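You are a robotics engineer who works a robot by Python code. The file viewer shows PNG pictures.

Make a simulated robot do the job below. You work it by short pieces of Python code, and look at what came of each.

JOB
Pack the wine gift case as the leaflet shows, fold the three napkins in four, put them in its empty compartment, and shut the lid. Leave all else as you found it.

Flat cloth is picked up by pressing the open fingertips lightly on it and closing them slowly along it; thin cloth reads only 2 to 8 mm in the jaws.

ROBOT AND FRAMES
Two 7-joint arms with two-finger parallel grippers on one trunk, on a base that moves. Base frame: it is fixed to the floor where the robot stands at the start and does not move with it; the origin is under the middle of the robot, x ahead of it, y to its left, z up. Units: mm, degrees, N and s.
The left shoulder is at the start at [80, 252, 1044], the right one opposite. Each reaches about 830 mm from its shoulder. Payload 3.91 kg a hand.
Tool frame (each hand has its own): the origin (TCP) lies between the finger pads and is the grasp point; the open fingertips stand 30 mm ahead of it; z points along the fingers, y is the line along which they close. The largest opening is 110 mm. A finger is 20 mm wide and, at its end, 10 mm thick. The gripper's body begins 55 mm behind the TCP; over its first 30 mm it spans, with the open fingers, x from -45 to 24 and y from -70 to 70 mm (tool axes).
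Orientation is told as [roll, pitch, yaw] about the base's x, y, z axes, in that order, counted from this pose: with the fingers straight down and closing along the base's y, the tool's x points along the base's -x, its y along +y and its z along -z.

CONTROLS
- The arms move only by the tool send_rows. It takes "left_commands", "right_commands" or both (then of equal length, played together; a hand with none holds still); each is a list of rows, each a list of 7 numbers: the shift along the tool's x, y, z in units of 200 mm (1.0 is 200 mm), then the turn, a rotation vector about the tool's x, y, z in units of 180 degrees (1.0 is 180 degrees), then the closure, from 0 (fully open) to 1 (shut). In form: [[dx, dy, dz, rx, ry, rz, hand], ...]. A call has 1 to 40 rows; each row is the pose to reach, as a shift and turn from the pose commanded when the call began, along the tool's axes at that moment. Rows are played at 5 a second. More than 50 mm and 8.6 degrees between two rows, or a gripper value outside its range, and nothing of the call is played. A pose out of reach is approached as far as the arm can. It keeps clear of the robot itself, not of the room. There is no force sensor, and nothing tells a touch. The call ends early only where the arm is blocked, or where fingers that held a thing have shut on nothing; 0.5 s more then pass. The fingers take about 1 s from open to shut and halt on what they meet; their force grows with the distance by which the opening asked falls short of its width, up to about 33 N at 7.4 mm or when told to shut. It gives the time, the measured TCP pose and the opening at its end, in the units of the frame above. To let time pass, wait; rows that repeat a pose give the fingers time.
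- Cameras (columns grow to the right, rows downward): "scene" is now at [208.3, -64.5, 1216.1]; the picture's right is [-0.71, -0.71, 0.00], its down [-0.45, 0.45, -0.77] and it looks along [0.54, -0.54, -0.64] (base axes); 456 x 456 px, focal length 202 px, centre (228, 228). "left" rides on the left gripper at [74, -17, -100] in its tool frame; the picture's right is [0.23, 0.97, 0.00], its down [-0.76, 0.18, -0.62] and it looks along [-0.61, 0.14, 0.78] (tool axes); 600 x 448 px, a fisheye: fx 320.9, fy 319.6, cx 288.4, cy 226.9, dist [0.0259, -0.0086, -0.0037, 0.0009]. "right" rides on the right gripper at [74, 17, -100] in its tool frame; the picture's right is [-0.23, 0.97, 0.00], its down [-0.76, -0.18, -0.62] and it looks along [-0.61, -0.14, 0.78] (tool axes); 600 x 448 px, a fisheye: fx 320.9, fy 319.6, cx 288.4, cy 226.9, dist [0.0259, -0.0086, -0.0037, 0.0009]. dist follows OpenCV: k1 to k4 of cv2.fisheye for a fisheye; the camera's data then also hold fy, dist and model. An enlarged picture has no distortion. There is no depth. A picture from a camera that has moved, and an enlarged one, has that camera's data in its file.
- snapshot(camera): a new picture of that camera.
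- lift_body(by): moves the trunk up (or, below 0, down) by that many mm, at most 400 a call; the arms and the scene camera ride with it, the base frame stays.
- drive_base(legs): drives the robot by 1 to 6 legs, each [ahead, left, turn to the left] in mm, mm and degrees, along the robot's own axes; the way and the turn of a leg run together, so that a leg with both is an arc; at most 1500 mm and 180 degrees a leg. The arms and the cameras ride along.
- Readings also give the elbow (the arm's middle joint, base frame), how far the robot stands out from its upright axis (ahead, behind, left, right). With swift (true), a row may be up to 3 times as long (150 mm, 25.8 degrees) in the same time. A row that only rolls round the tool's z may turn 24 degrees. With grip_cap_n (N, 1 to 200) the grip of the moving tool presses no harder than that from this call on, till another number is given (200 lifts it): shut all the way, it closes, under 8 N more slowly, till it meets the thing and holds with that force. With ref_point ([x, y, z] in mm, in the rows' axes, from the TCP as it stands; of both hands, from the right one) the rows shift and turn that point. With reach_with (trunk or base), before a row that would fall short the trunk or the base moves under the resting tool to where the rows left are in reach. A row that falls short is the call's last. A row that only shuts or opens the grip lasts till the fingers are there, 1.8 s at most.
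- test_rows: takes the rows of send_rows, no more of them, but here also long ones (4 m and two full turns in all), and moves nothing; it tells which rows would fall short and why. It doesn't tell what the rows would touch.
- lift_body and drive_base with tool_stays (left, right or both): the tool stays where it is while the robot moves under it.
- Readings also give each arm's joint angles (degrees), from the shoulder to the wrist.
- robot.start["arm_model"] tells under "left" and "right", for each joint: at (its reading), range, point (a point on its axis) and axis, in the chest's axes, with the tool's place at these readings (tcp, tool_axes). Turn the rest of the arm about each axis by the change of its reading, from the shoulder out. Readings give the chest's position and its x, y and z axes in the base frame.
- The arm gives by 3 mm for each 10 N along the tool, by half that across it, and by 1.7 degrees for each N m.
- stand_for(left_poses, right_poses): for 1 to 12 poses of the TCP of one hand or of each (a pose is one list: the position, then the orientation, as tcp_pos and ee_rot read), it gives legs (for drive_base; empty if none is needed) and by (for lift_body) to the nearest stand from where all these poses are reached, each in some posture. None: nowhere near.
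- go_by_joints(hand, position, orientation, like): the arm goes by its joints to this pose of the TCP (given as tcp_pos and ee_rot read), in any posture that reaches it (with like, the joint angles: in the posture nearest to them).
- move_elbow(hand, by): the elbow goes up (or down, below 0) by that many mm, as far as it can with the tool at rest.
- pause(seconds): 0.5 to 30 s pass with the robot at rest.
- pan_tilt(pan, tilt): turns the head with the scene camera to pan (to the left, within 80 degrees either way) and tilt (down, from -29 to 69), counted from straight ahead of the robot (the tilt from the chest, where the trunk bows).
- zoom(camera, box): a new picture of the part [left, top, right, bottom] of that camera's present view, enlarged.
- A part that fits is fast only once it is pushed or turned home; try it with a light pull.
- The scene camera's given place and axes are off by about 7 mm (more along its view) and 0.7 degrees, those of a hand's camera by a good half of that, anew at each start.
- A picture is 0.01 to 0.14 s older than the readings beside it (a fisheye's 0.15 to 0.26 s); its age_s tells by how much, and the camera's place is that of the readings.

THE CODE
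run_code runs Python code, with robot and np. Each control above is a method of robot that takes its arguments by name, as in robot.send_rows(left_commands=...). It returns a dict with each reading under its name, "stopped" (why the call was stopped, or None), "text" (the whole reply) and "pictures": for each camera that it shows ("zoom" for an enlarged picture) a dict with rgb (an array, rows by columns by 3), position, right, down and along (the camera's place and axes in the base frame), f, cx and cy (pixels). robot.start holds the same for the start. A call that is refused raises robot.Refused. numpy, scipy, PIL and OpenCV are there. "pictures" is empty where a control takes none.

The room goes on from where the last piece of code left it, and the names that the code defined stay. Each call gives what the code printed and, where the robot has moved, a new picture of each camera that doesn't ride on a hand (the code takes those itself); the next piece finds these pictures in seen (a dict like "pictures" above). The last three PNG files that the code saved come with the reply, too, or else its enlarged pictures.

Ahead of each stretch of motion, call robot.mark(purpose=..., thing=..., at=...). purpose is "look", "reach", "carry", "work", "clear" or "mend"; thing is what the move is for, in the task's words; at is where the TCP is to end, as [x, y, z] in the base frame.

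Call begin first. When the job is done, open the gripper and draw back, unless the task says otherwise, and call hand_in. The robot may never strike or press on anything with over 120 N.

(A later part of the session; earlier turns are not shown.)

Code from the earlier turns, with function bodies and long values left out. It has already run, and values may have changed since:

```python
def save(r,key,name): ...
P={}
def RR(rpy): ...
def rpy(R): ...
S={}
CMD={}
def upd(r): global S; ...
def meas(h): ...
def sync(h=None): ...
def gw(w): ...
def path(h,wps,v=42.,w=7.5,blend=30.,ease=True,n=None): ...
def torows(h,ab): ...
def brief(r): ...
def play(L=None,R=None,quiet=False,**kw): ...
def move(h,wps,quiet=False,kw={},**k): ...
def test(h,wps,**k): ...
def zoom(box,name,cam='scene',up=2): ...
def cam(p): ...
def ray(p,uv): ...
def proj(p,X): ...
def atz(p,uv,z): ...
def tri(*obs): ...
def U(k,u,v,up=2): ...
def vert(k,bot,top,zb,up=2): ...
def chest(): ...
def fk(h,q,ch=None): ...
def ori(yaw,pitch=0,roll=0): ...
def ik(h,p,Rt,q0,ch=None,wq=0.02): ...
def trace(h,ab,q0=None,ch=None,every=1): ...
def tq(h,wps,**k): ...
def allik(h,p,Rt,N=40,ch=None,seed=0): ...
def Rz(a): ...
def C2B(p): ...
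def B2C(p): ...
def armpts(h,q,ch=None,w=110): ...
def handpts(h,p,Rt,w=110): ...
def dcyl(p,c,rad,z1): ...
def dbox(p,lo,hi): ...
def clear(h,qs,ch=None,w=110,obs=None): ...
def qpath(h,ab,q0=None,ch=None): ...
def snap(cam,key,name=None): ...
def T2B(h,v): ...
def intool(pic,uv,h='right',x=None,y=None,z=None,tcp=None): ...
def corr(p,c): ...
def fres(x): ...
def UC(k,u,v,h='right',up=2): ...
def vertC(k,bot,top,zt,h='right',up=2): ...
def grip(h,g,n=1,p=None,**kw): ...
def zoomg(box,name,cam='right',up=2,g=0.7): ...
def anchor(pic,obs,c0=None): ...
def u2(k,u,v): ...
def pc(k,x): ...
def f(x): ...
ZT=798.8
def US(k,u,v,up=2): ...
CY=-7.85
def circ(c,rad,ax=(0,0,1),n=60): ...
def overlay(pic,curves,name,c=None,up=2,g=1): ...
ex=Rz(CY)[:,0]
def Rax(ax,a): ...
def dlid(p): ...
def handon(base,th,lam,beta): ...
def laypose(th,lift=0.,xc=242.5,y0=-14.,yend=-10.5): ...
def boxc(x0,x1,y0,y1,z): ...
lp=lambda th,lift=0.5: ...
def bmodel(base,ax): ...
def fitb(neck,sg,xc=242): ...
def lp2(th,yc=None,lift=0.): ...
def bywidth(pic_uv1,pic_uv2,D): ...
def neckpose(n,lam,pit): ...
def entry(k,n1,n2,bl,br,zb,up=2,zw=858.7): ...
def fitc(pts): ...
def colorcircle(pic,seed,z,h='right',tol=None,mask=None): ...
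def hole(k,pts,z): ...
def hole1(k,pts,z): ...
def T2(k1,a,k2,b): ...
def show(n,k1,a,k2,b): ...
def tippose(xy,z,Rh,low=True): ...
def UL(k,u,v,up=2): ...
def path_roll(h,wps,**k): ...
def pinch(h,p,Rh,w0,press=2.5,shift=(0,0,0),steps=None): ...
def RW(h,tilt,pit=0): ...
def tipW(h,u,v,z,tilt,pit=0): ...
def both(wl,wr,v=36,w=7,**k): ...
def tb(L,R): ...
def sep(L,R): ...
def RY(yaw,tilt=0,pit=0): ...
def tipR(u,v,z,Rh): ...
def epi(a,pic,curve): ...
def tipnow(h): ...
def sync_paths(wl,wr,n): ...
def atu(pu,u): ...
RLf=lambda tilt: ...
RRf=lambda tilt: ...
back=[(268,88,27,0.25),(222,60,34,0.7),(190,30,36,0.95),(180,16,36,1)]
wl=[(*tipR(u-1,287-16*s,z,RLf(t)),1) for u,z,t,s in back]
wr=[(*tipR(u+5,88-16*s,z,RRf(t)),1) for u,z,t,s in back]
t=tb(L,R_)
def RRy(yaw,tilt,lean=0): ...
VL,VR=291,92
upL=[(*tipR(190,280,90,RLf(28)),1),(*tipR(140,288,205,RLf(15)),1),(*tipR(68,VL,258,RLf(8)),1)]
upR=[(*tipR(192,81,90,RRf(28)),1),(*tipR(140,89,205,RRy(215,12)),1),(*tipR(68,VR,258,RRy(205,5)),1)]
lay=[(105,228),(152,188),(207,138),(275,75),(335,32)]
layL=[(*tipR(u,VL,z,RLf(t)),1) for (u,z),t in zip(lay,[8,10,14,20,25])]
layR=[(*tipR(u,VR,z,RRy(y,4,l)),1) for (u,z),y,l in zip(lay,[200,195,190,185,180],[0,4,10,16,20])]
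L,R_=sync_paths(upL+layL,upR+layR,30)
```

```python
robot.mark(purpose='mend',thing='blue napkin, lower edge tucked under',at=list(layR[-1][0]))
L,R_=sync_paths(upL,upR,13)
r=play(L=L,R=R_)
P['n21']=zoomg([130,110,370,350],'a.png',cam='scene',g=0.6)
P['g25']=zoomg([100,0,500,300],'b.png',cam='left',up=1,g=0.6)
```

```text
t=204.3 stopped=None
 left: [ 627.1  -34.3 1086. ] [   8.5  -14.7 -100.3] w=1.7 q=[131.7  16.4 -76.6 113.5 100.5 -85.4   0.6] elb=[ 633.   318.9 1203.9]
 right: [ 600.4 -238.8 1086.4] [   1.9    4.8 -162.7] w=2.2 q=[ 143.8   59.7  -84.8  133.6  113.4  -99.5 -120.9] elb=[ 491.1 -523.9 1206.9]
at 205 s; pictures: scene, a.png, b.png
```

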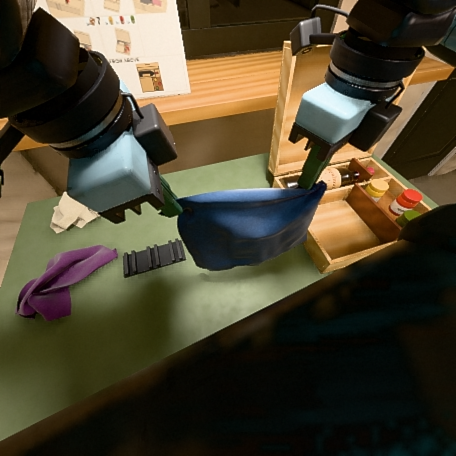

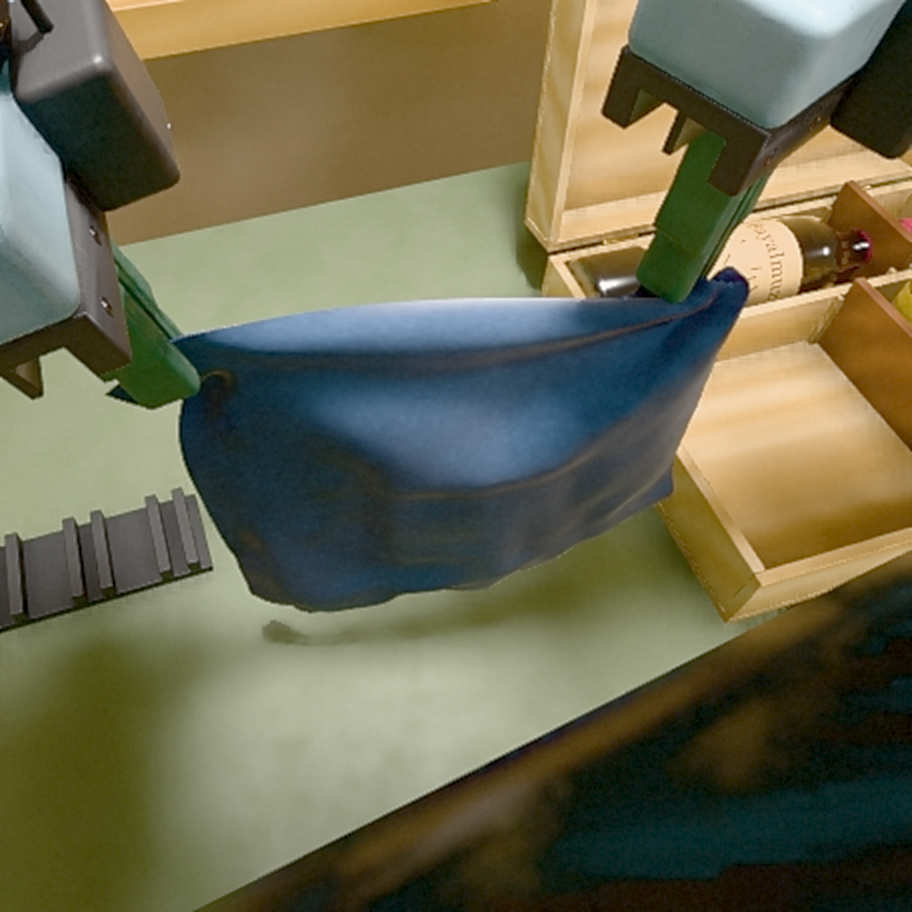

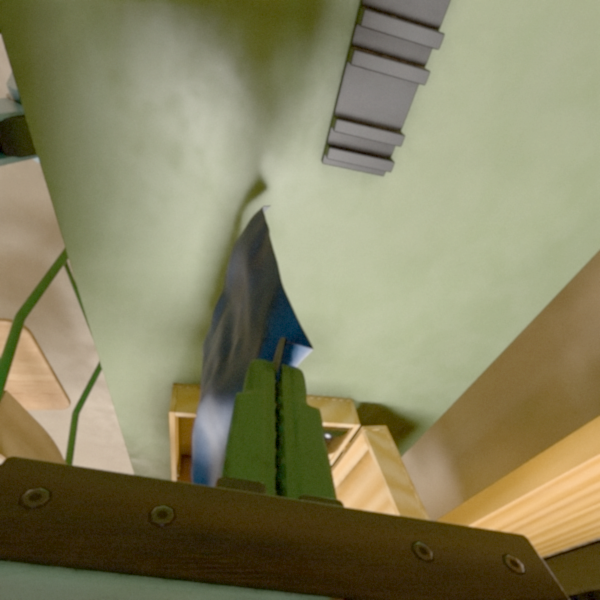

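```python
lay=[(105,234),(158,200),(215,148),(282,82),(345,30)]
layL=[(*tipR(u,VL,z+(4 if u>340 else 0),RLf(t)),1) for (u,z),t in zip(lay,[8,10,14,20,25])]
layR=[(*tipR(u+(8 if u>340 else 0),VR,z-(12 if u>340 else 0),RRy(y,4,l)),1) for (u,z),y,l in zip(lay,[200,195,190,185,180],[0,4,10,16,20])]
L,R_=sync_paths(layL,layR,17); t=tb(L,R_); print(t)
if 'every row' in t:
    r=play(L=L,R=R_)
    P['n22']=zoomg([150,130,320,300],'a.png',cam='scene',g=0.7)
    P['g26']=zoomg([100,0,500,300],'b.png',cam='right',up=1,g=0.6)
```

```text
every row is in reach
t=209.8 stopped=None
 left: [893.  -71.  858.7] [  25.4  -13.7 -104.5] w=1.7 q=[109.5   2.5 -93.2  62.   73.1 -55.9 -37.4] elb=[ 646.   238.  1066.9]
 right: [ 884.1 -266.6  845.2] [ 19.8   3.7 173.4] w=2.2 q=[ 116.6   25.1 -105.6   64.8   79.4  -86.8 -130.9] elb=[ 631.  -366.  1102.1]
at 210 s; pictures: scene, a.png, b.png
```

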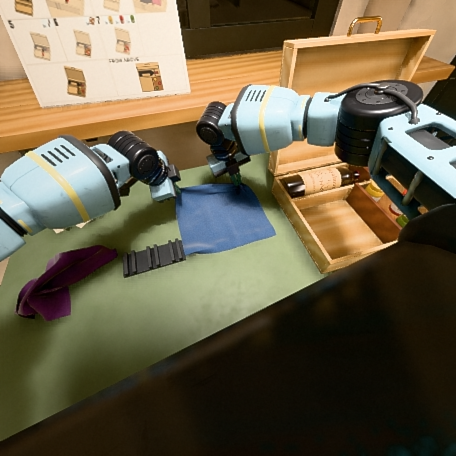

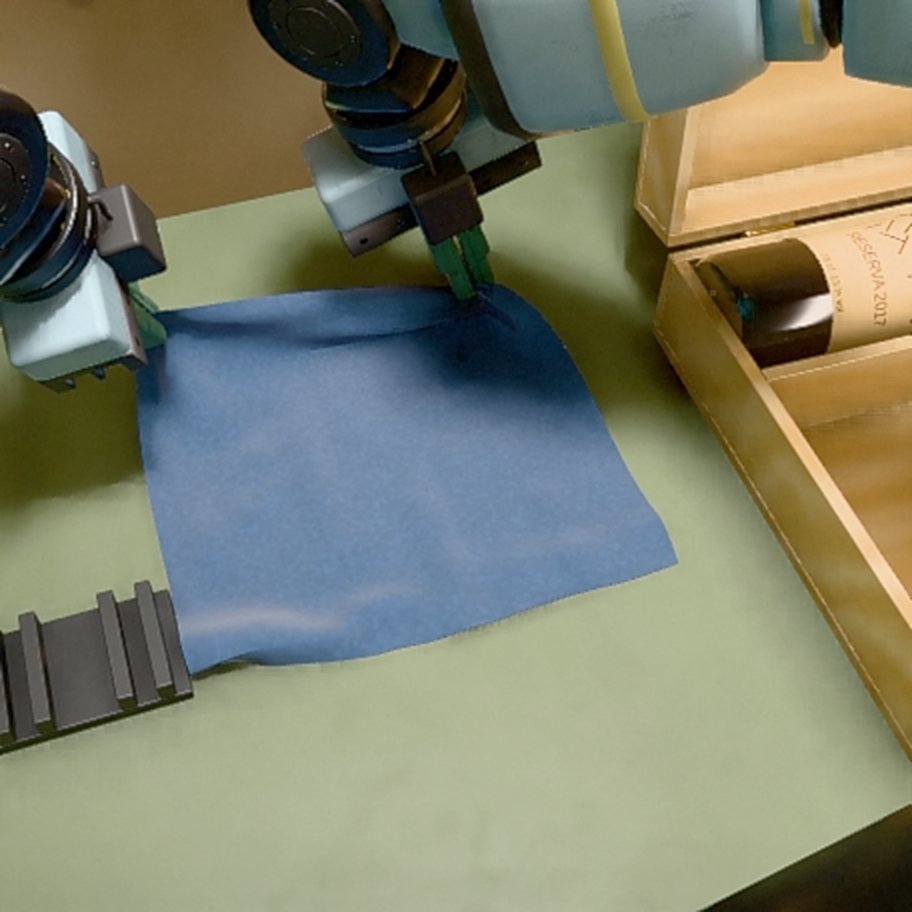

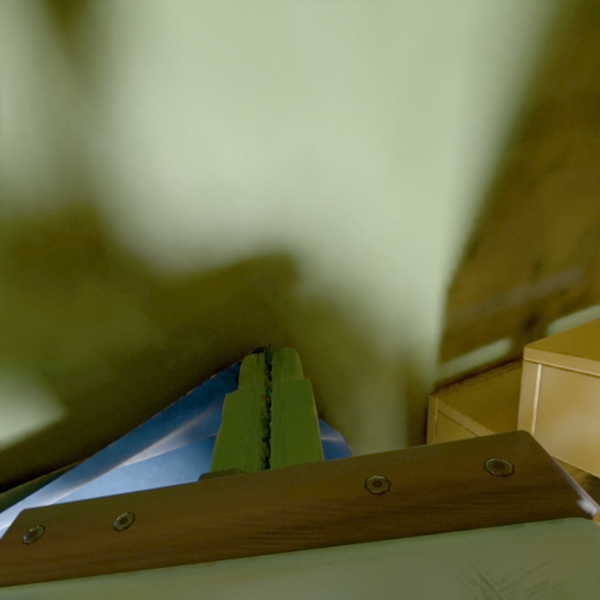

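```python
Rr=RY(90,0,25)
wr=[(*tipR(357,86,14,RRy(180,4,20)),gw(8)),(*tipR(360,80,20,RRy(180,4,20)),gw(24)),(*tipR(362,84,60,RRy(172,3,20)),gw(30)),(*tipR(358,78,62,Rr),gw(44))]
ab=[wr[0],wr[1]]; c0=dict(CMD['right']); CMD['right']=dict(p=wr[1][0],R=wr[1][1],g=wr[1][2]); ab+=path('right',wr[2:],w=8.2,blend=10); CMD['right']=c0
clear('right',qpath('right',ab),w=44); t=robot.test_rows(right_commands=torows('right',ab))['text']; print(t)
if 'every row' in t:
    r=play(R=ab)
    P['n23']=zoomg([160,150,300,290],'a.png',cam='scene',g=0.7)
    P['g27']=zoomg([120,0,480,300],'b.png',cam='right',g=0.55)
```

```text
{'lid': (28, 'cam', 11), 'case': (73, 'finger', 8), 'table': (1, 'finger', 0)}
every row is in reach
t=213.2 stopped=None
 left: [893.  -70.3 858.7] [  25.4  -13.7 -104.5] w=1.7 q=[109.4   2.6 -93.2  62.1  73.  -55.8 -37.4] elb=[ 646.   238.  1066.9]
 right: [ 890.4 -279.8  887.4] [ 0.1 25.1 82.3] w=42.7 q=[ 117.9   22.1 -102.1   57.7   78.1  -97.   -46.6] elb=[ 636.9 -349.9 1112.2]
at 213 s; pictures: scene, a.png, b.png
```

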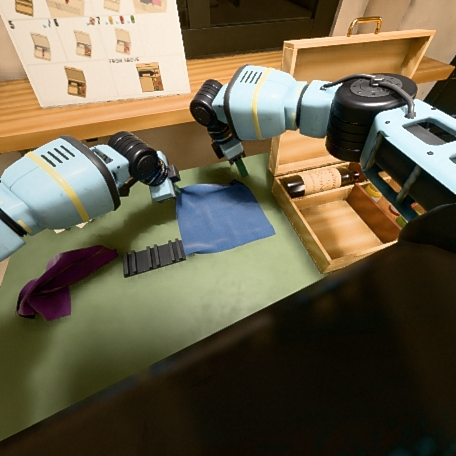

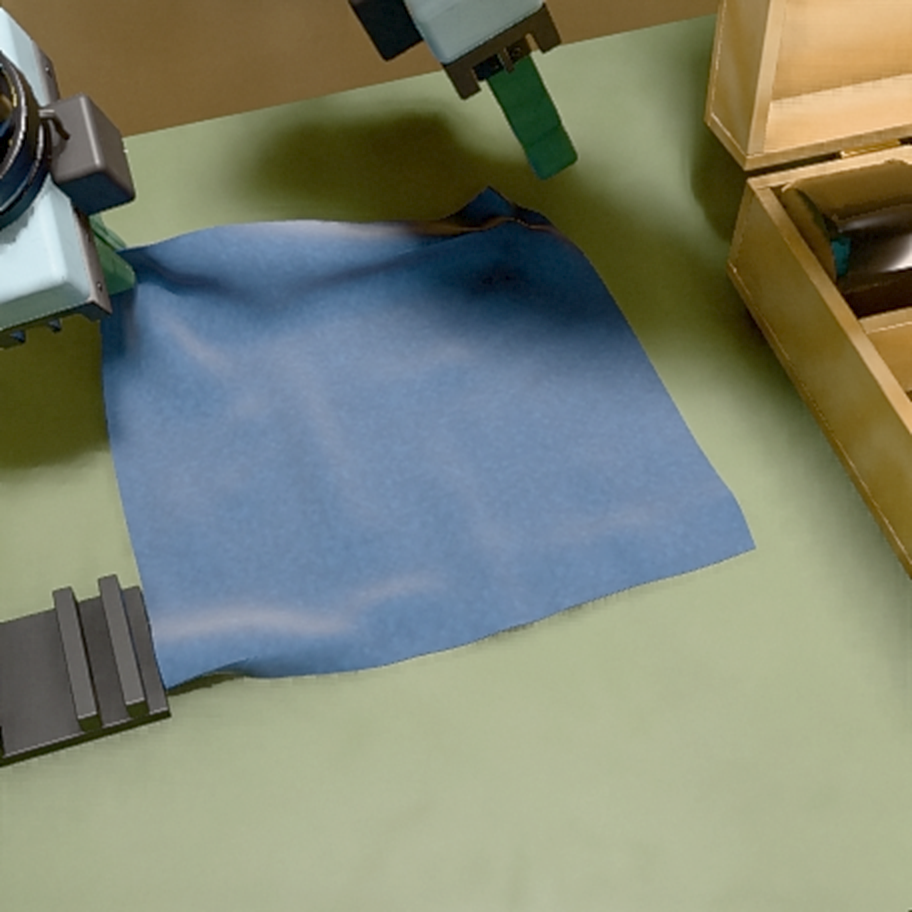

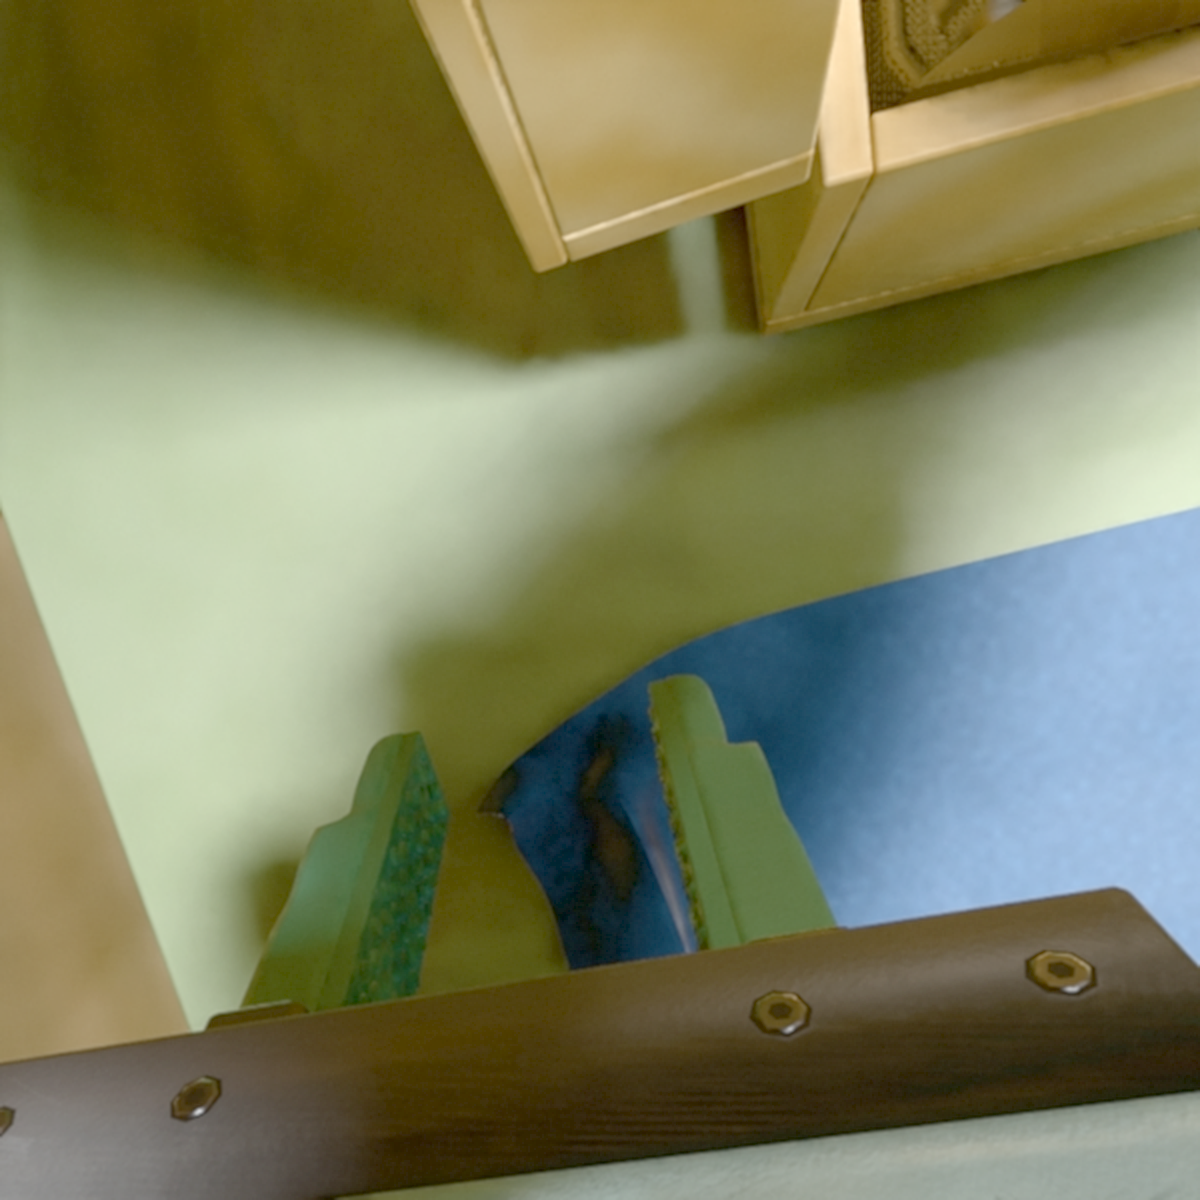

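```python
X,e=tri(US('n23',489,186),UC('g27',478,811)); print('corner',B2C(X),e)
for uv in[(478,811),(520,755),(650,660),(900,578),(1200,510),(510,820),(550,910),(570,968)]: print(uv,B2C(atz(*UC('g27',*uv),806)))
for uv in[(755,548),(735,495),(580,250),(540,620),(300,678),(168,688),(103,370),(250,222),(400,224)]: print(uv,B2C(atz(*US('n23',*uv),ZT+2)))
```

```text
corner [386.3  93.7   4.1] [0.2 0.2]
(478, 811) [385.8  93.5   7.2]
(520, 755) [371.3  80.9   7.2]
(650, 660) [333.6  63.9   7.2]
(900, 578) [271.4  57.2   7.2]
(1200, 510) [204.5  56.5   7.2]
(510, 820) [377.7  97.5   7.2]
(550, 910) [371.9 124.3   7.2]
(570, 968) [369.7 142.    7.2]
(755, 548) [139.1  55.9   2. ]
(735, 495) [167.1  52.5   2. ]
(580, 250) [329.7  63.9   2. ]
(540, 620) [132.4 154.9   2. ]
(300, 678) [135.2 254.9   2. ]
(168, 688) [146.1 305.8   2. ]
(103, 370) [319.9 305.4   2. ]
(250, 222) [398.3 218.3   2. ]
(400, 224) [374.4 145.3   2. ]
at 213 s; pictures: none, as the robot has not moved
```

```python
Rr=RY(90,0,22)
pr=tippose(C2B([371,101,0])[:2],801.5,Rr)
robot.mark(purpose='reach',thing='blue napkin, far right corner',at=list(pr))
r=move('right',[(pr+[0,0,15],Rr,gw(44)),(pr,Rr,gw(44))],v=16,blend=5); dz=meas('right')[0][2]-pr[2]; print(dz)
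def pinch(h,p,Rh,w0,press=2.2,shift=(0,0,0),step=7.):
    p=np.array(p,float)-[0,0,press]; ws=list(np.arange(w0-step,9,-step))+[0,0]; ab=[]
    for i,w in enumerate(ws): ab.append((p+np.array(shift)*(i+1)/len(ws)+[0,0,0.35*(i%2)],Rh,gw(w)))
    return ab
if dz>1.2:
    r=play(R=pinch('right',pr+[0,0,dz],Rr,44,shift=-ex*3))
    P['g28']=zoomg([190,60,390,260],'a.png',cam='right',up=1,g=0.5)
```

```text
t=214.8 stopped=None
 left: [892.5 -70.  858.9] [  25.5  -13.7 -104.5] w=1.7 q=[109.3   2.6 -93.3  62.   73.  -55.7 -37.5] elb=[ 645.9  238.1 1068.1]
 right: [ 906.  -260.2  836.6] [-0.2 22.1 82.1] w=42.6 q=[ 112.6   16.1 -102.7   46.5   78.7  -90.1  -49.6] elb=[ 643.1 -315.  1082.9]
off cmd right [0.5 0.3 3.5]
3.5384184288373035
t=217.0 stopped=None
 left: [893.1 -70.5 858.9] [  25.5  -13.7 -104.5] w=1.7 q=[109.3   2.5 -93.2  61.8  73.  -55.8 -37.5] elb=[ 646.  237. 1068.]
 right: [ 903.4 -259.5  836.5] [-0.2 22.1 82. ] w=1.7 q=[ 112.8   16.7 -102.5   48.2   78.6  -90.4  -48.6] elb=[ 641.9 -319.  1082.9]
at 217 s; pictures: scene, a.png
```

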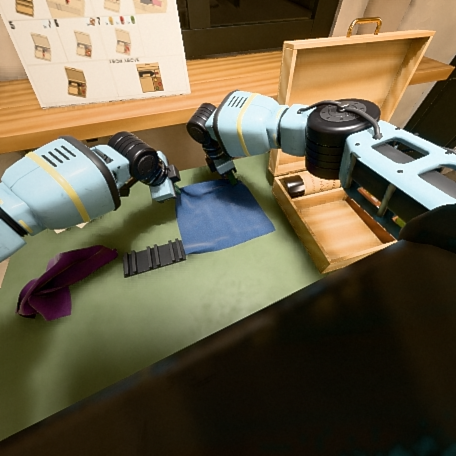

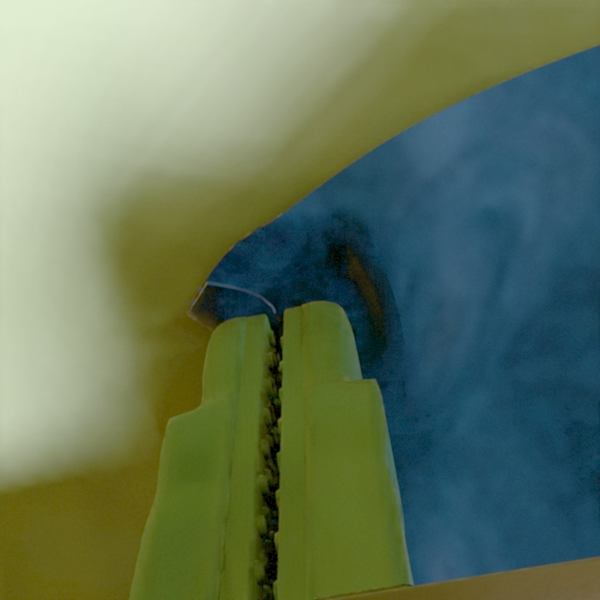

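```python
print({h:(B2C(tipnow(h)).round(1)) for h in ['left','right']})
snap('scene','s0','s0.png'); snap('left','l0','l0.png'); snap('right','r0','r0.png')
```

```text
{'left': array([-259.5,  582. , -764.8]), 'right': array([-210.8,  396.9, -790.7])}
at 217 s; pictures: s0.png, l0.png, r0.png
```

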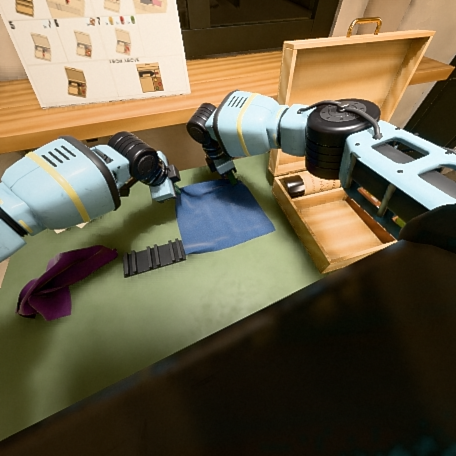

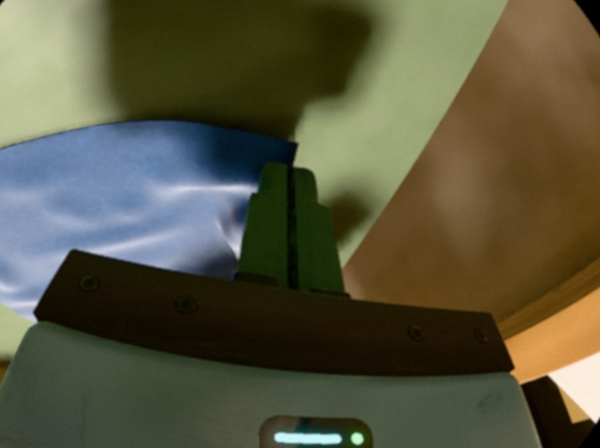

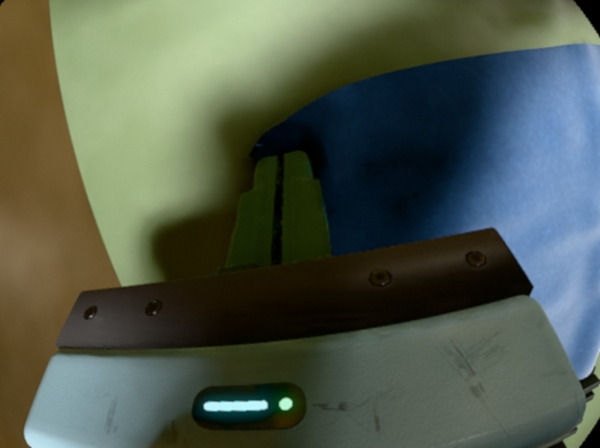

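```python
print({h:tipnow(h).round(1) for h in ['left','right']}, {h:rpy(CMD[h]['R']).round(1) for h in CMD})
P['z0']=zoom([150,130,320,300],'z0.png')
print(S['text'][:1500] if 'text' in S else S.keys())
```

```text
{'left': array([345., 291.,  34.]), 'right': array([368. , 101. ,   8.1])} {'left': array([  25.8,  -13.6, -104.3]), 'right': array([-0. , 22. , 82.2])}
time_s: 217.0
left_tcp_pos: [893.1, -70.5, 858.9]
left_ee_rot: [25.5, -13.7, -104.5]
left_grip_width: 1.7
left_joint angles: [109.3, 2.5, -93.2, 61.8, 73.0, -55.8, -37.5]
left_elbow: [646.0, 237.0, 1068.0]
right_tcp_pos: [903.4, -259.5, 836.5]
right_ee_rot: [-0.2, 22.1, 82.0]
right_grip_width: 1.7
right_joint angles: [112.8, 16.7, -102.5, 48.2, 78.6, -90.4, -48.6]
right_elbow: [641.9, -319.0, 1082.9]
right joints allow a turn about the tool's z of: [220.0, -120.0]
trunk travel left (down, up): [-384.0, 130.0]
robot x, y, heading: [249.6, -0.3, 0.3]
stands out: [720.0, 300.0, 310.0, 390.0]
chest position: [299.1, 0.1, 1130.2]
chest axes: [[0.8817, 0.0012, -0.4718], [-0.0014, 1.0, -0.0001], [0.4718, 0.0008, 0.8817]]
head pan, tilt: [-25.1, 54.9]
at 217 s; pictures: z0.png
```

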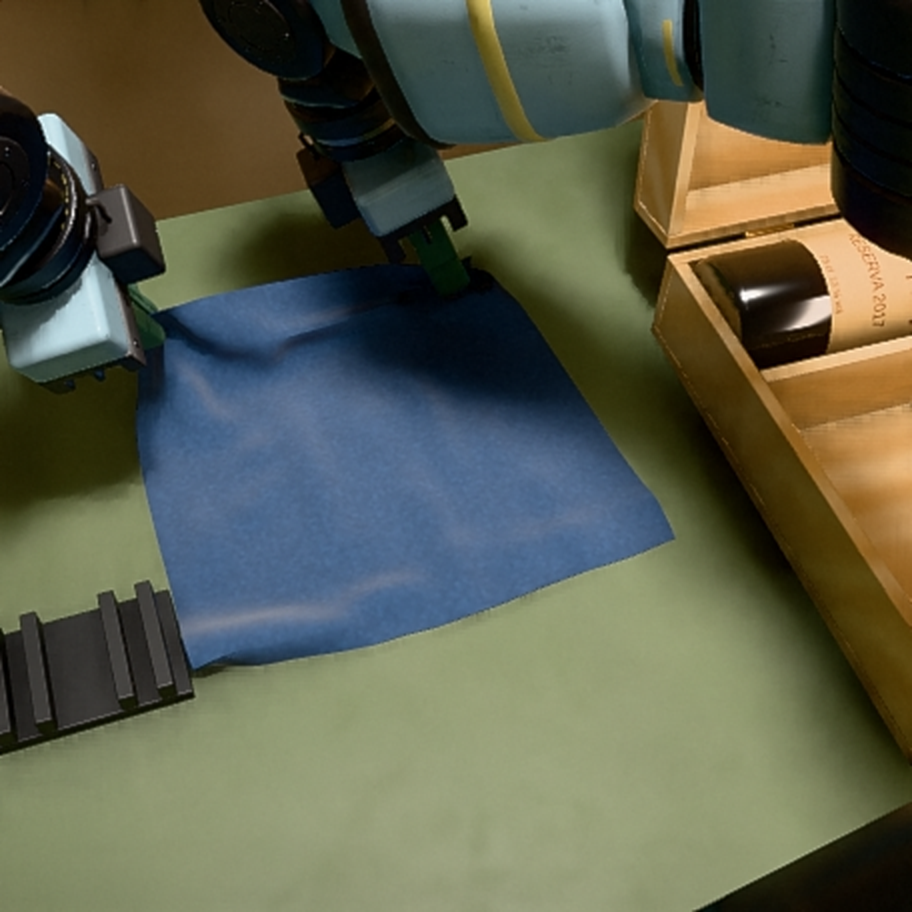

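```python
gl=CMD['left']['g']; gr=CMD['right']['g']
wl=[(*tipR(338,290,48,RLf(25)),gl),(*tipR(305,287,80,RLf(25)),gl)]
wr=[(*tipR(352,90,42,RY(90,6,22)),gr),(*tipR(311,77,80,RY(90,16,18)),gr)]
L,R=sync_paths(wl,wr,6); print(sep(L,R)); print(tb(L,R))
robot.mark(purpose='work',thing='blue napkin',at=list(wl[-1][0]))
r=play(L=L,R=R)
P['z0']=zoom([150,130,320,300],'z0.png'); snap('left','l0','l0.png'); snap('right','r0','r0.png')
```

```text
[194. 198. 201. 205. 208. 210.]
every row is in reach
t=218.7 stopped=None
 left: [852.5 -71.1 905.9] [  25.5  -13.9 -104.6] w=1.7 q=[113.7   7.5 -92.   77.1  71.2 -61.5 -27.5] elb=[ 648.9  266.2 1093. ]
 right: [ 833.8 -274.8  906.4] [-16.7  17.   77.5] w=1.7 q=[ 122.1   39.5 -102.3   94.6   70.3  -89.1  -23.2] elb=[ 593. -441. 1133.]
at 219 s; pictures: scene, z0.png, l0.png, r0.png
```

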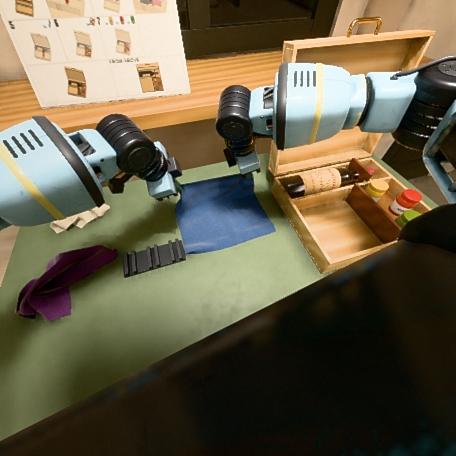

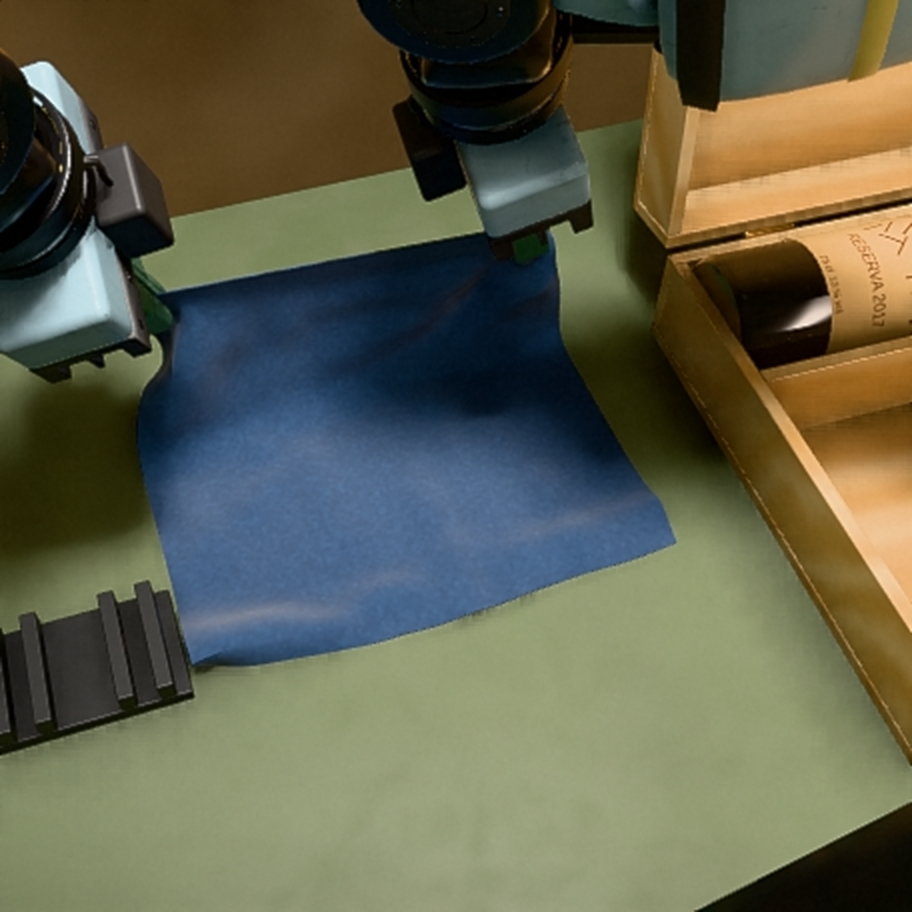

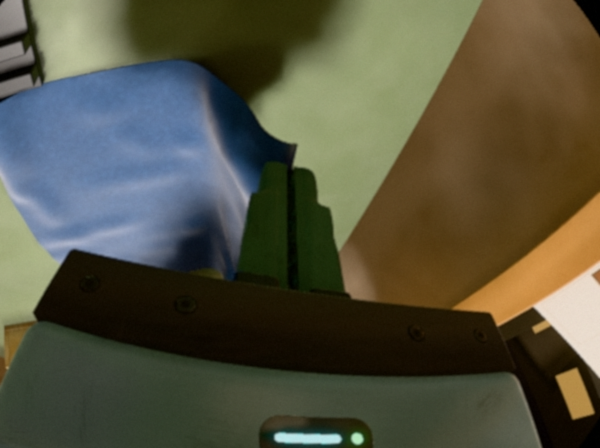

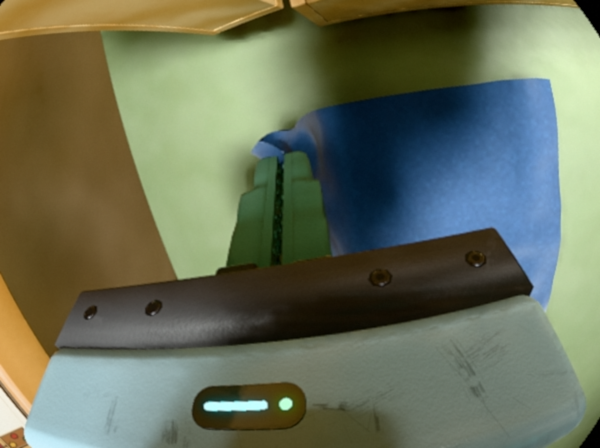

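```python
Rr1=RY(90,25,12)
wl=[(*tipR(255,285,92,RLf(25)),gl),(*tipR(205,283,72,RLf(25)),gl),(*tipR(168,282,34,RLf(25)),gl)]
wr=[(*tipR(260,74,92,RY(90,22,15)),gr),(*tipR(210,73,72,Rr1),gr),(*tipR(172,72,34,Rr1),gr)]
L,R=sync_paths(wl,wr,9); print(sep(L,R)); t=tb(L,R); print(t)
if 'every row' in t:
    robot.mark(purpose='work',thing='blue napkin',at=list(wl[-1][0]))
    r=play(L=L,R=R)
    P['z0']=zoom([150,150,320,320],'z0.png'); snap('left','l0','l0.png'); snap('right','r0','r0.png')
```

```text
[210. 211. 211. 211. 210. 210. 210. 210. 210.]
every row is in reach
t=220.9 stopped=None
 left: [716.1 -57.5 860.1] [  25.7  -13.7 -104.4] w=1.7 q=[110.6  14.5 -98.7 108.2  54.3 -66.6   0.6] elb=[ 642.8  307.2 1073.1]
 right: [ 691.8 -263.2  860.9] [-25.5  10.5  77.3] w=1.7 q=[ 116.4   53.7 -107.   131.7   51.7  -88.9    3.2] elb=[ 536.9 -503.1 1104.9]
at 221 s; pictures: scene, z0.png, l0.png, r0.png
```

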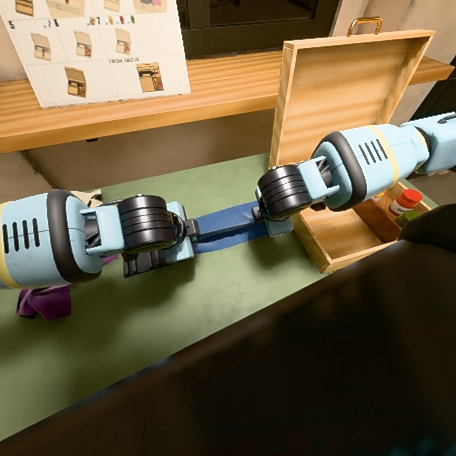

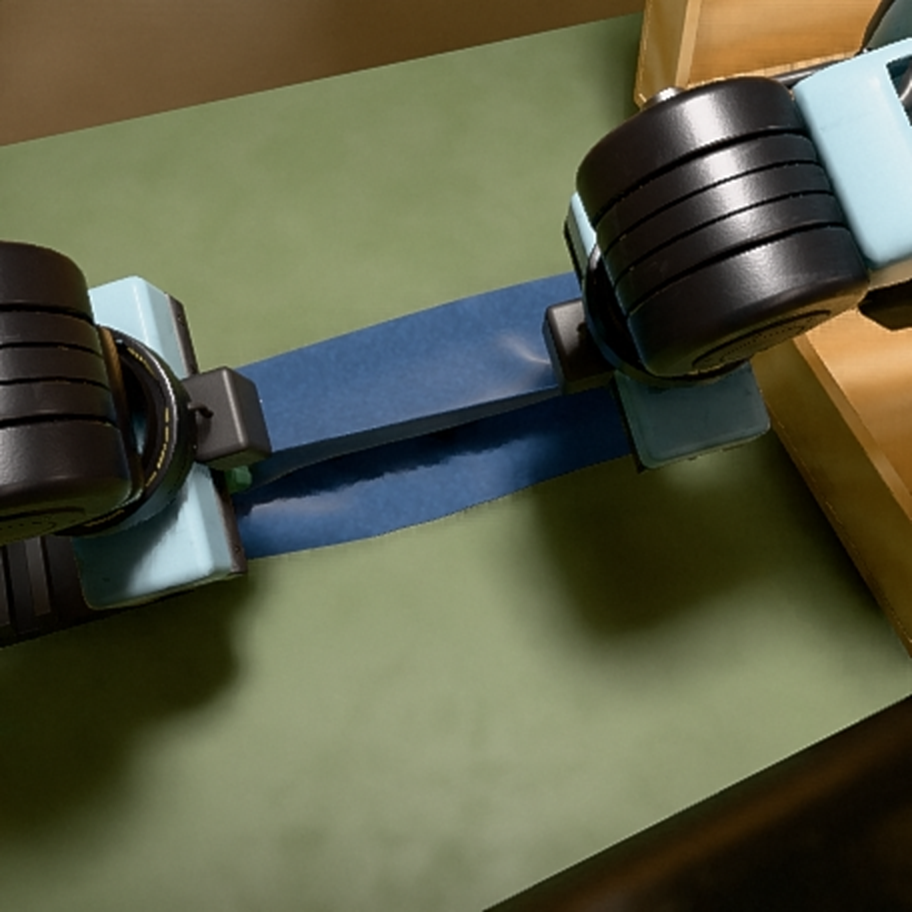

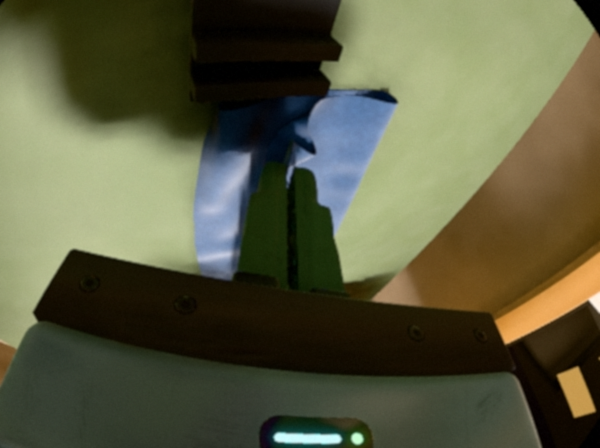

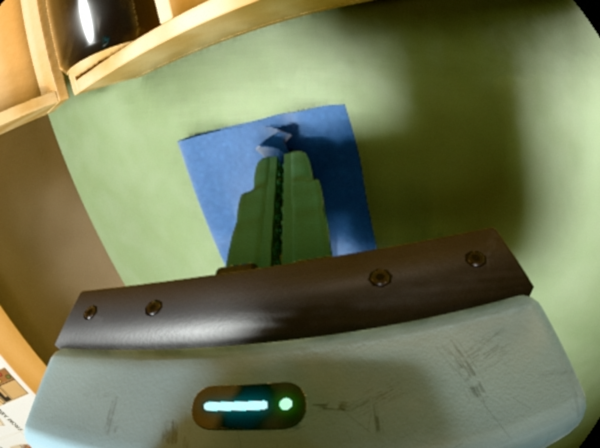

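```python
for nm,uv,z in [('fold L',(240,368),12),('fold M',(440,303),12),('fold R',(570,274),12),('near L',(250,557),1),('near M',(440,518),1),('near R',(625,457),1)]:
    print(nm,B2C(atz(*US('z0',*uv),ZT+z)).round(0))
for nm,uv,z in [('nearR corner',(344,105),1),('fold R',(180,142),8)]:
    print(nm,B2C(atz(*UC('r0',*uv,up=1),ZT+z)).round(0))
for nm,uv,z in [('nearL corner',(214,104),1),('near',(196,200),1),('fold L',(397,101),8)]:
    print(nm,B2C(atz(*UL('l0',*uv,up=1),ZT+z)).round(0))
P['zl']=zoomg([170,60,410,240],'zl.png','left',g=0.6); P['zr']=zoomg([160,60,400,240],'zr.png','right',g=0.7)
```

```text
fold L [250. 260.  12.]
fold M [263. 144.  12.]
fold R [262.  66.  12.]
near L [144. 278.   1.]
near M [137. 184.   1.]
near R [144.  82.   1.]
nearR corner [151.  50.   1.]
fold R [269.  55.   8.]
nearL corner [141. 304.   1.]
near [133. 236.   1.]
fold L [243. 309.   8.]
at 221 s; pictures: zl.png, zr.png
```

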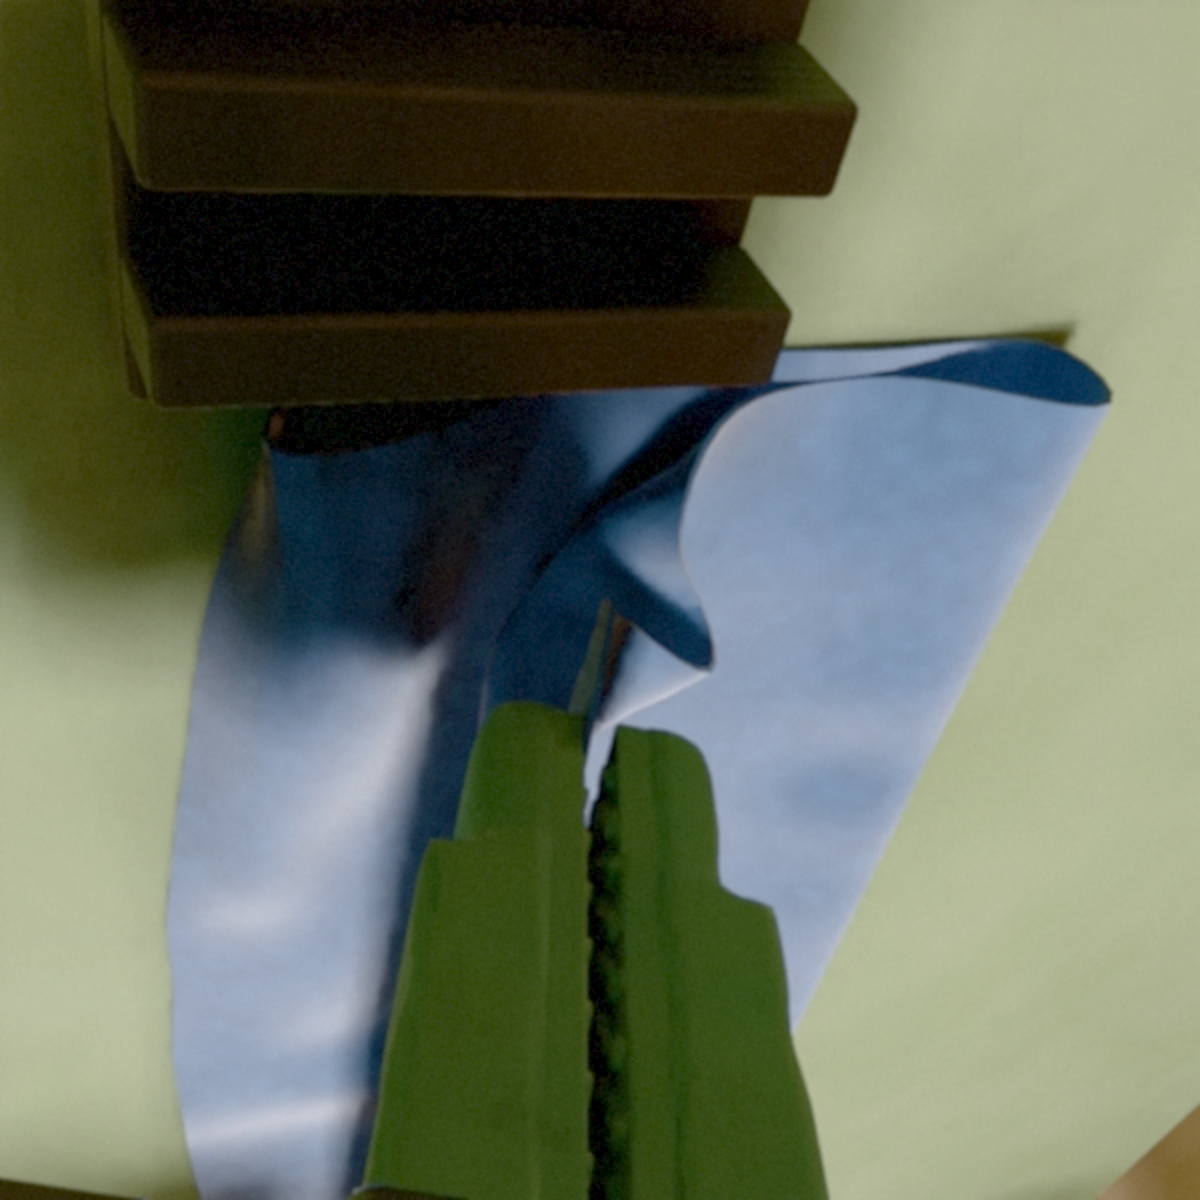

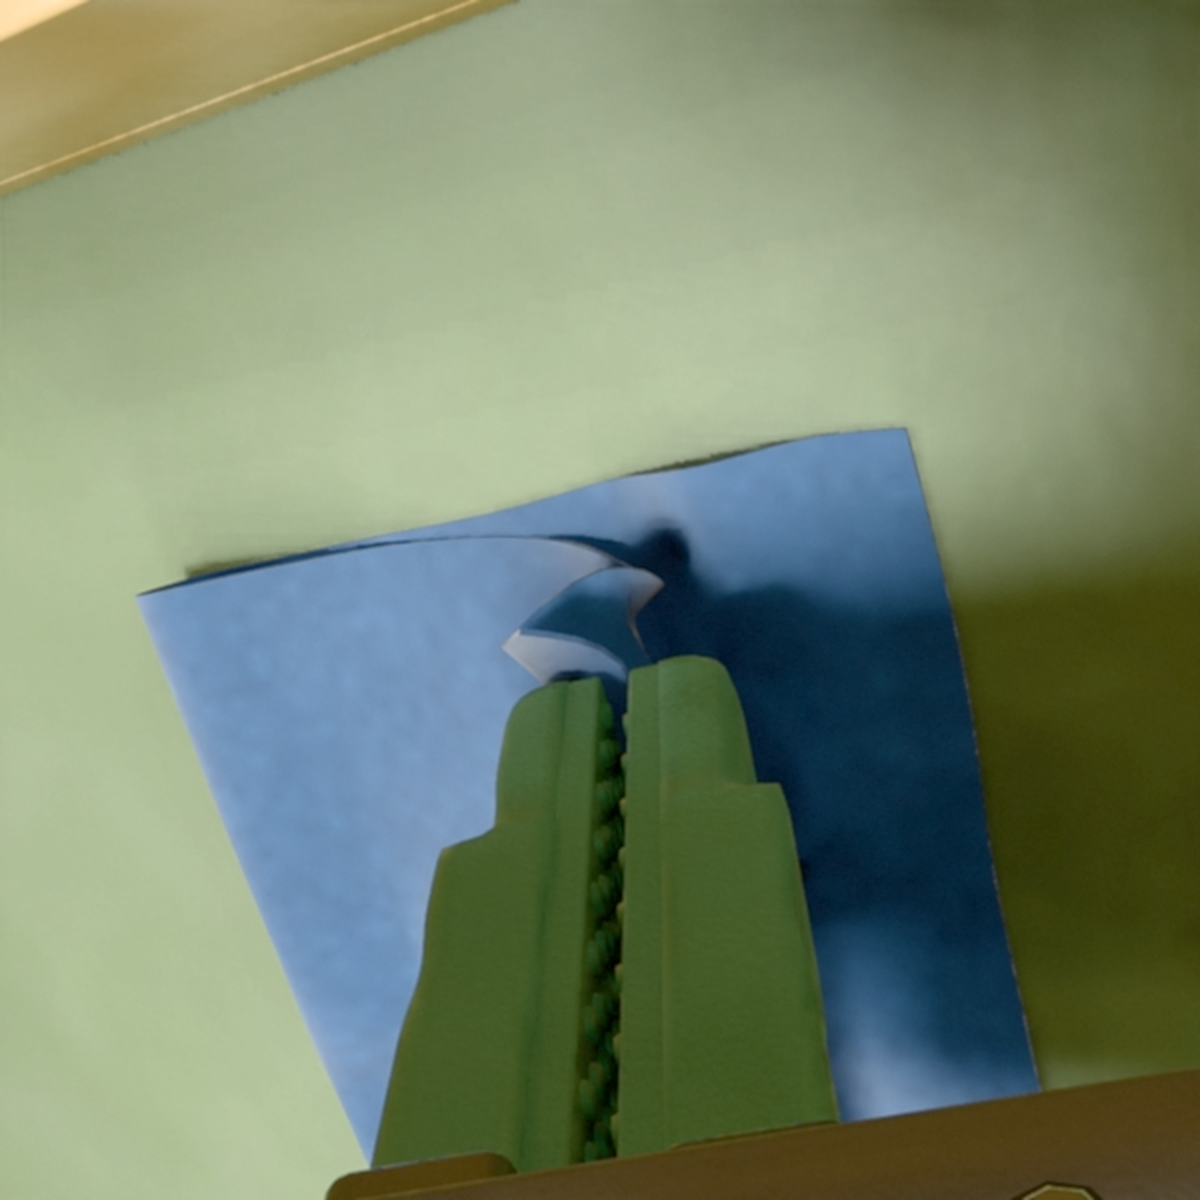

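```python
L,R=sync_paths([(*tipR(158,282,14,RLf(25)),gl)],[(*tipR(163,71,14,Rr1),gr)],3)
g1=gw(26)
L+=[(L[-1][0]+[0,0,.4],L[-1][1],gw(14)),(L[-1][0],L[-1][1],g1)]; R+=[(R[-1][0]+[0,0,.4],R[-1][1],gw(14)),(R[-1][0],R[-1][1],g1)]
RN=ori(CY+0,-35); RF=ori(CY+180,-5)
save={h:dict(CMD[h]) for h in CMD}
CMD['left']=dict(zip('pRg',L[-1])); CMD['right']=dict(zip('pRg',R[-1]))
wl=[(*tipR(138,280,24,RLf(25)),g1),(*tipR(118,268,62,RY(-78,22,-17)),gw(40)),(*tipR(112,215,75,RN),gw(50))]
wr=[(*tipR(143,73,24,Rr1),g1),(*tipR(135,85,62,RY(100,20,12)),gw(40)),(*tipR(262,150,90,RF),gw(50))]
L2,R2=both(wl,wr,v=36,w=7.5,blend=15)
CMD.update(save)
L+=L2; R+=R2; print(len(L)); t=tb(L,R); print(t)
qs=qpath('right',R); clear('right',qs,w=50); print(qs[-1].round()); qs=qpath('left',L); clear('left',qs,w=50); print(qs[-1].round())
# test further: the pinch poses
Lp=L[::2]+[(*tipR(150,178,6,RN),gw(50))]; Rp=R[::2]+[(*tipR(250,178,2,RF),gw(50))]
print(tb(Lp,Rp))
```

```text
21
every row is in reach
{'lid': (55, 'cam', 15), 'case': (58, 'cam', 2), 'table': (-2, 'finger', 4)}
[ 122.   37.  -98.   87.   98.  -87. -122.]
{'lid': (254, 'body', 20), 'case': (161, 'body', 20), 'table': (-2, 'finger', 4)}
[  93.   -7.  -84.  108.   32. -109.   91.]
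every row is in reach
at 221 s; pictures: scene
```

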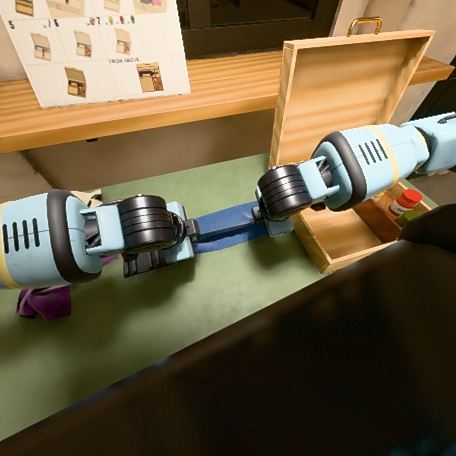

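```python
for X in (L,R):
    X[3]=(X[3][0]+[0,0,1.5],X[3][1],X[3][2]); X[4]=(X[4][0]+[0,0,4],X[4][1],X[4][2]); X[5]=(X[5][0]+[0,0,2],X[5][1],X[5][2])
robot.mark(purpose='work',thing='blue napkin',at=list(L[4][0]))
r=play(L=L[:5],R=R[:5],quiet=True)
robot.mark(purpose='reach',thing='blue napkin',at=list(L[-1][0]))
r=play(L=L[5:],R=R[5:])
P['z0']=zoom([150,150,320,320],'z0.png'); snap('left','l0','l0.png'); snap('right','r0','r0.png')
```

```text
t=226.0 stopped=None
 left: [ 645.9 -121.2  898.3] [ -0.2 -34.9  -7.8] w=48.0 q=[  96.7   -6.3  -86.5  107.8   35.3 -107.1   94.2] elb=[ 622.1  186.  1000.9]
 right: [ 805.7 -209.1  918.8] [  0.   -5.2 172.2] w=50.5 q=[ 123.2   36.5  -99.5   86.7   98.7  -86.5 -122.8] elb=[ 602.1 -425.1 1139.1]
at 226 s; pictures: scene, z0.png, l0.png, r0.png
```

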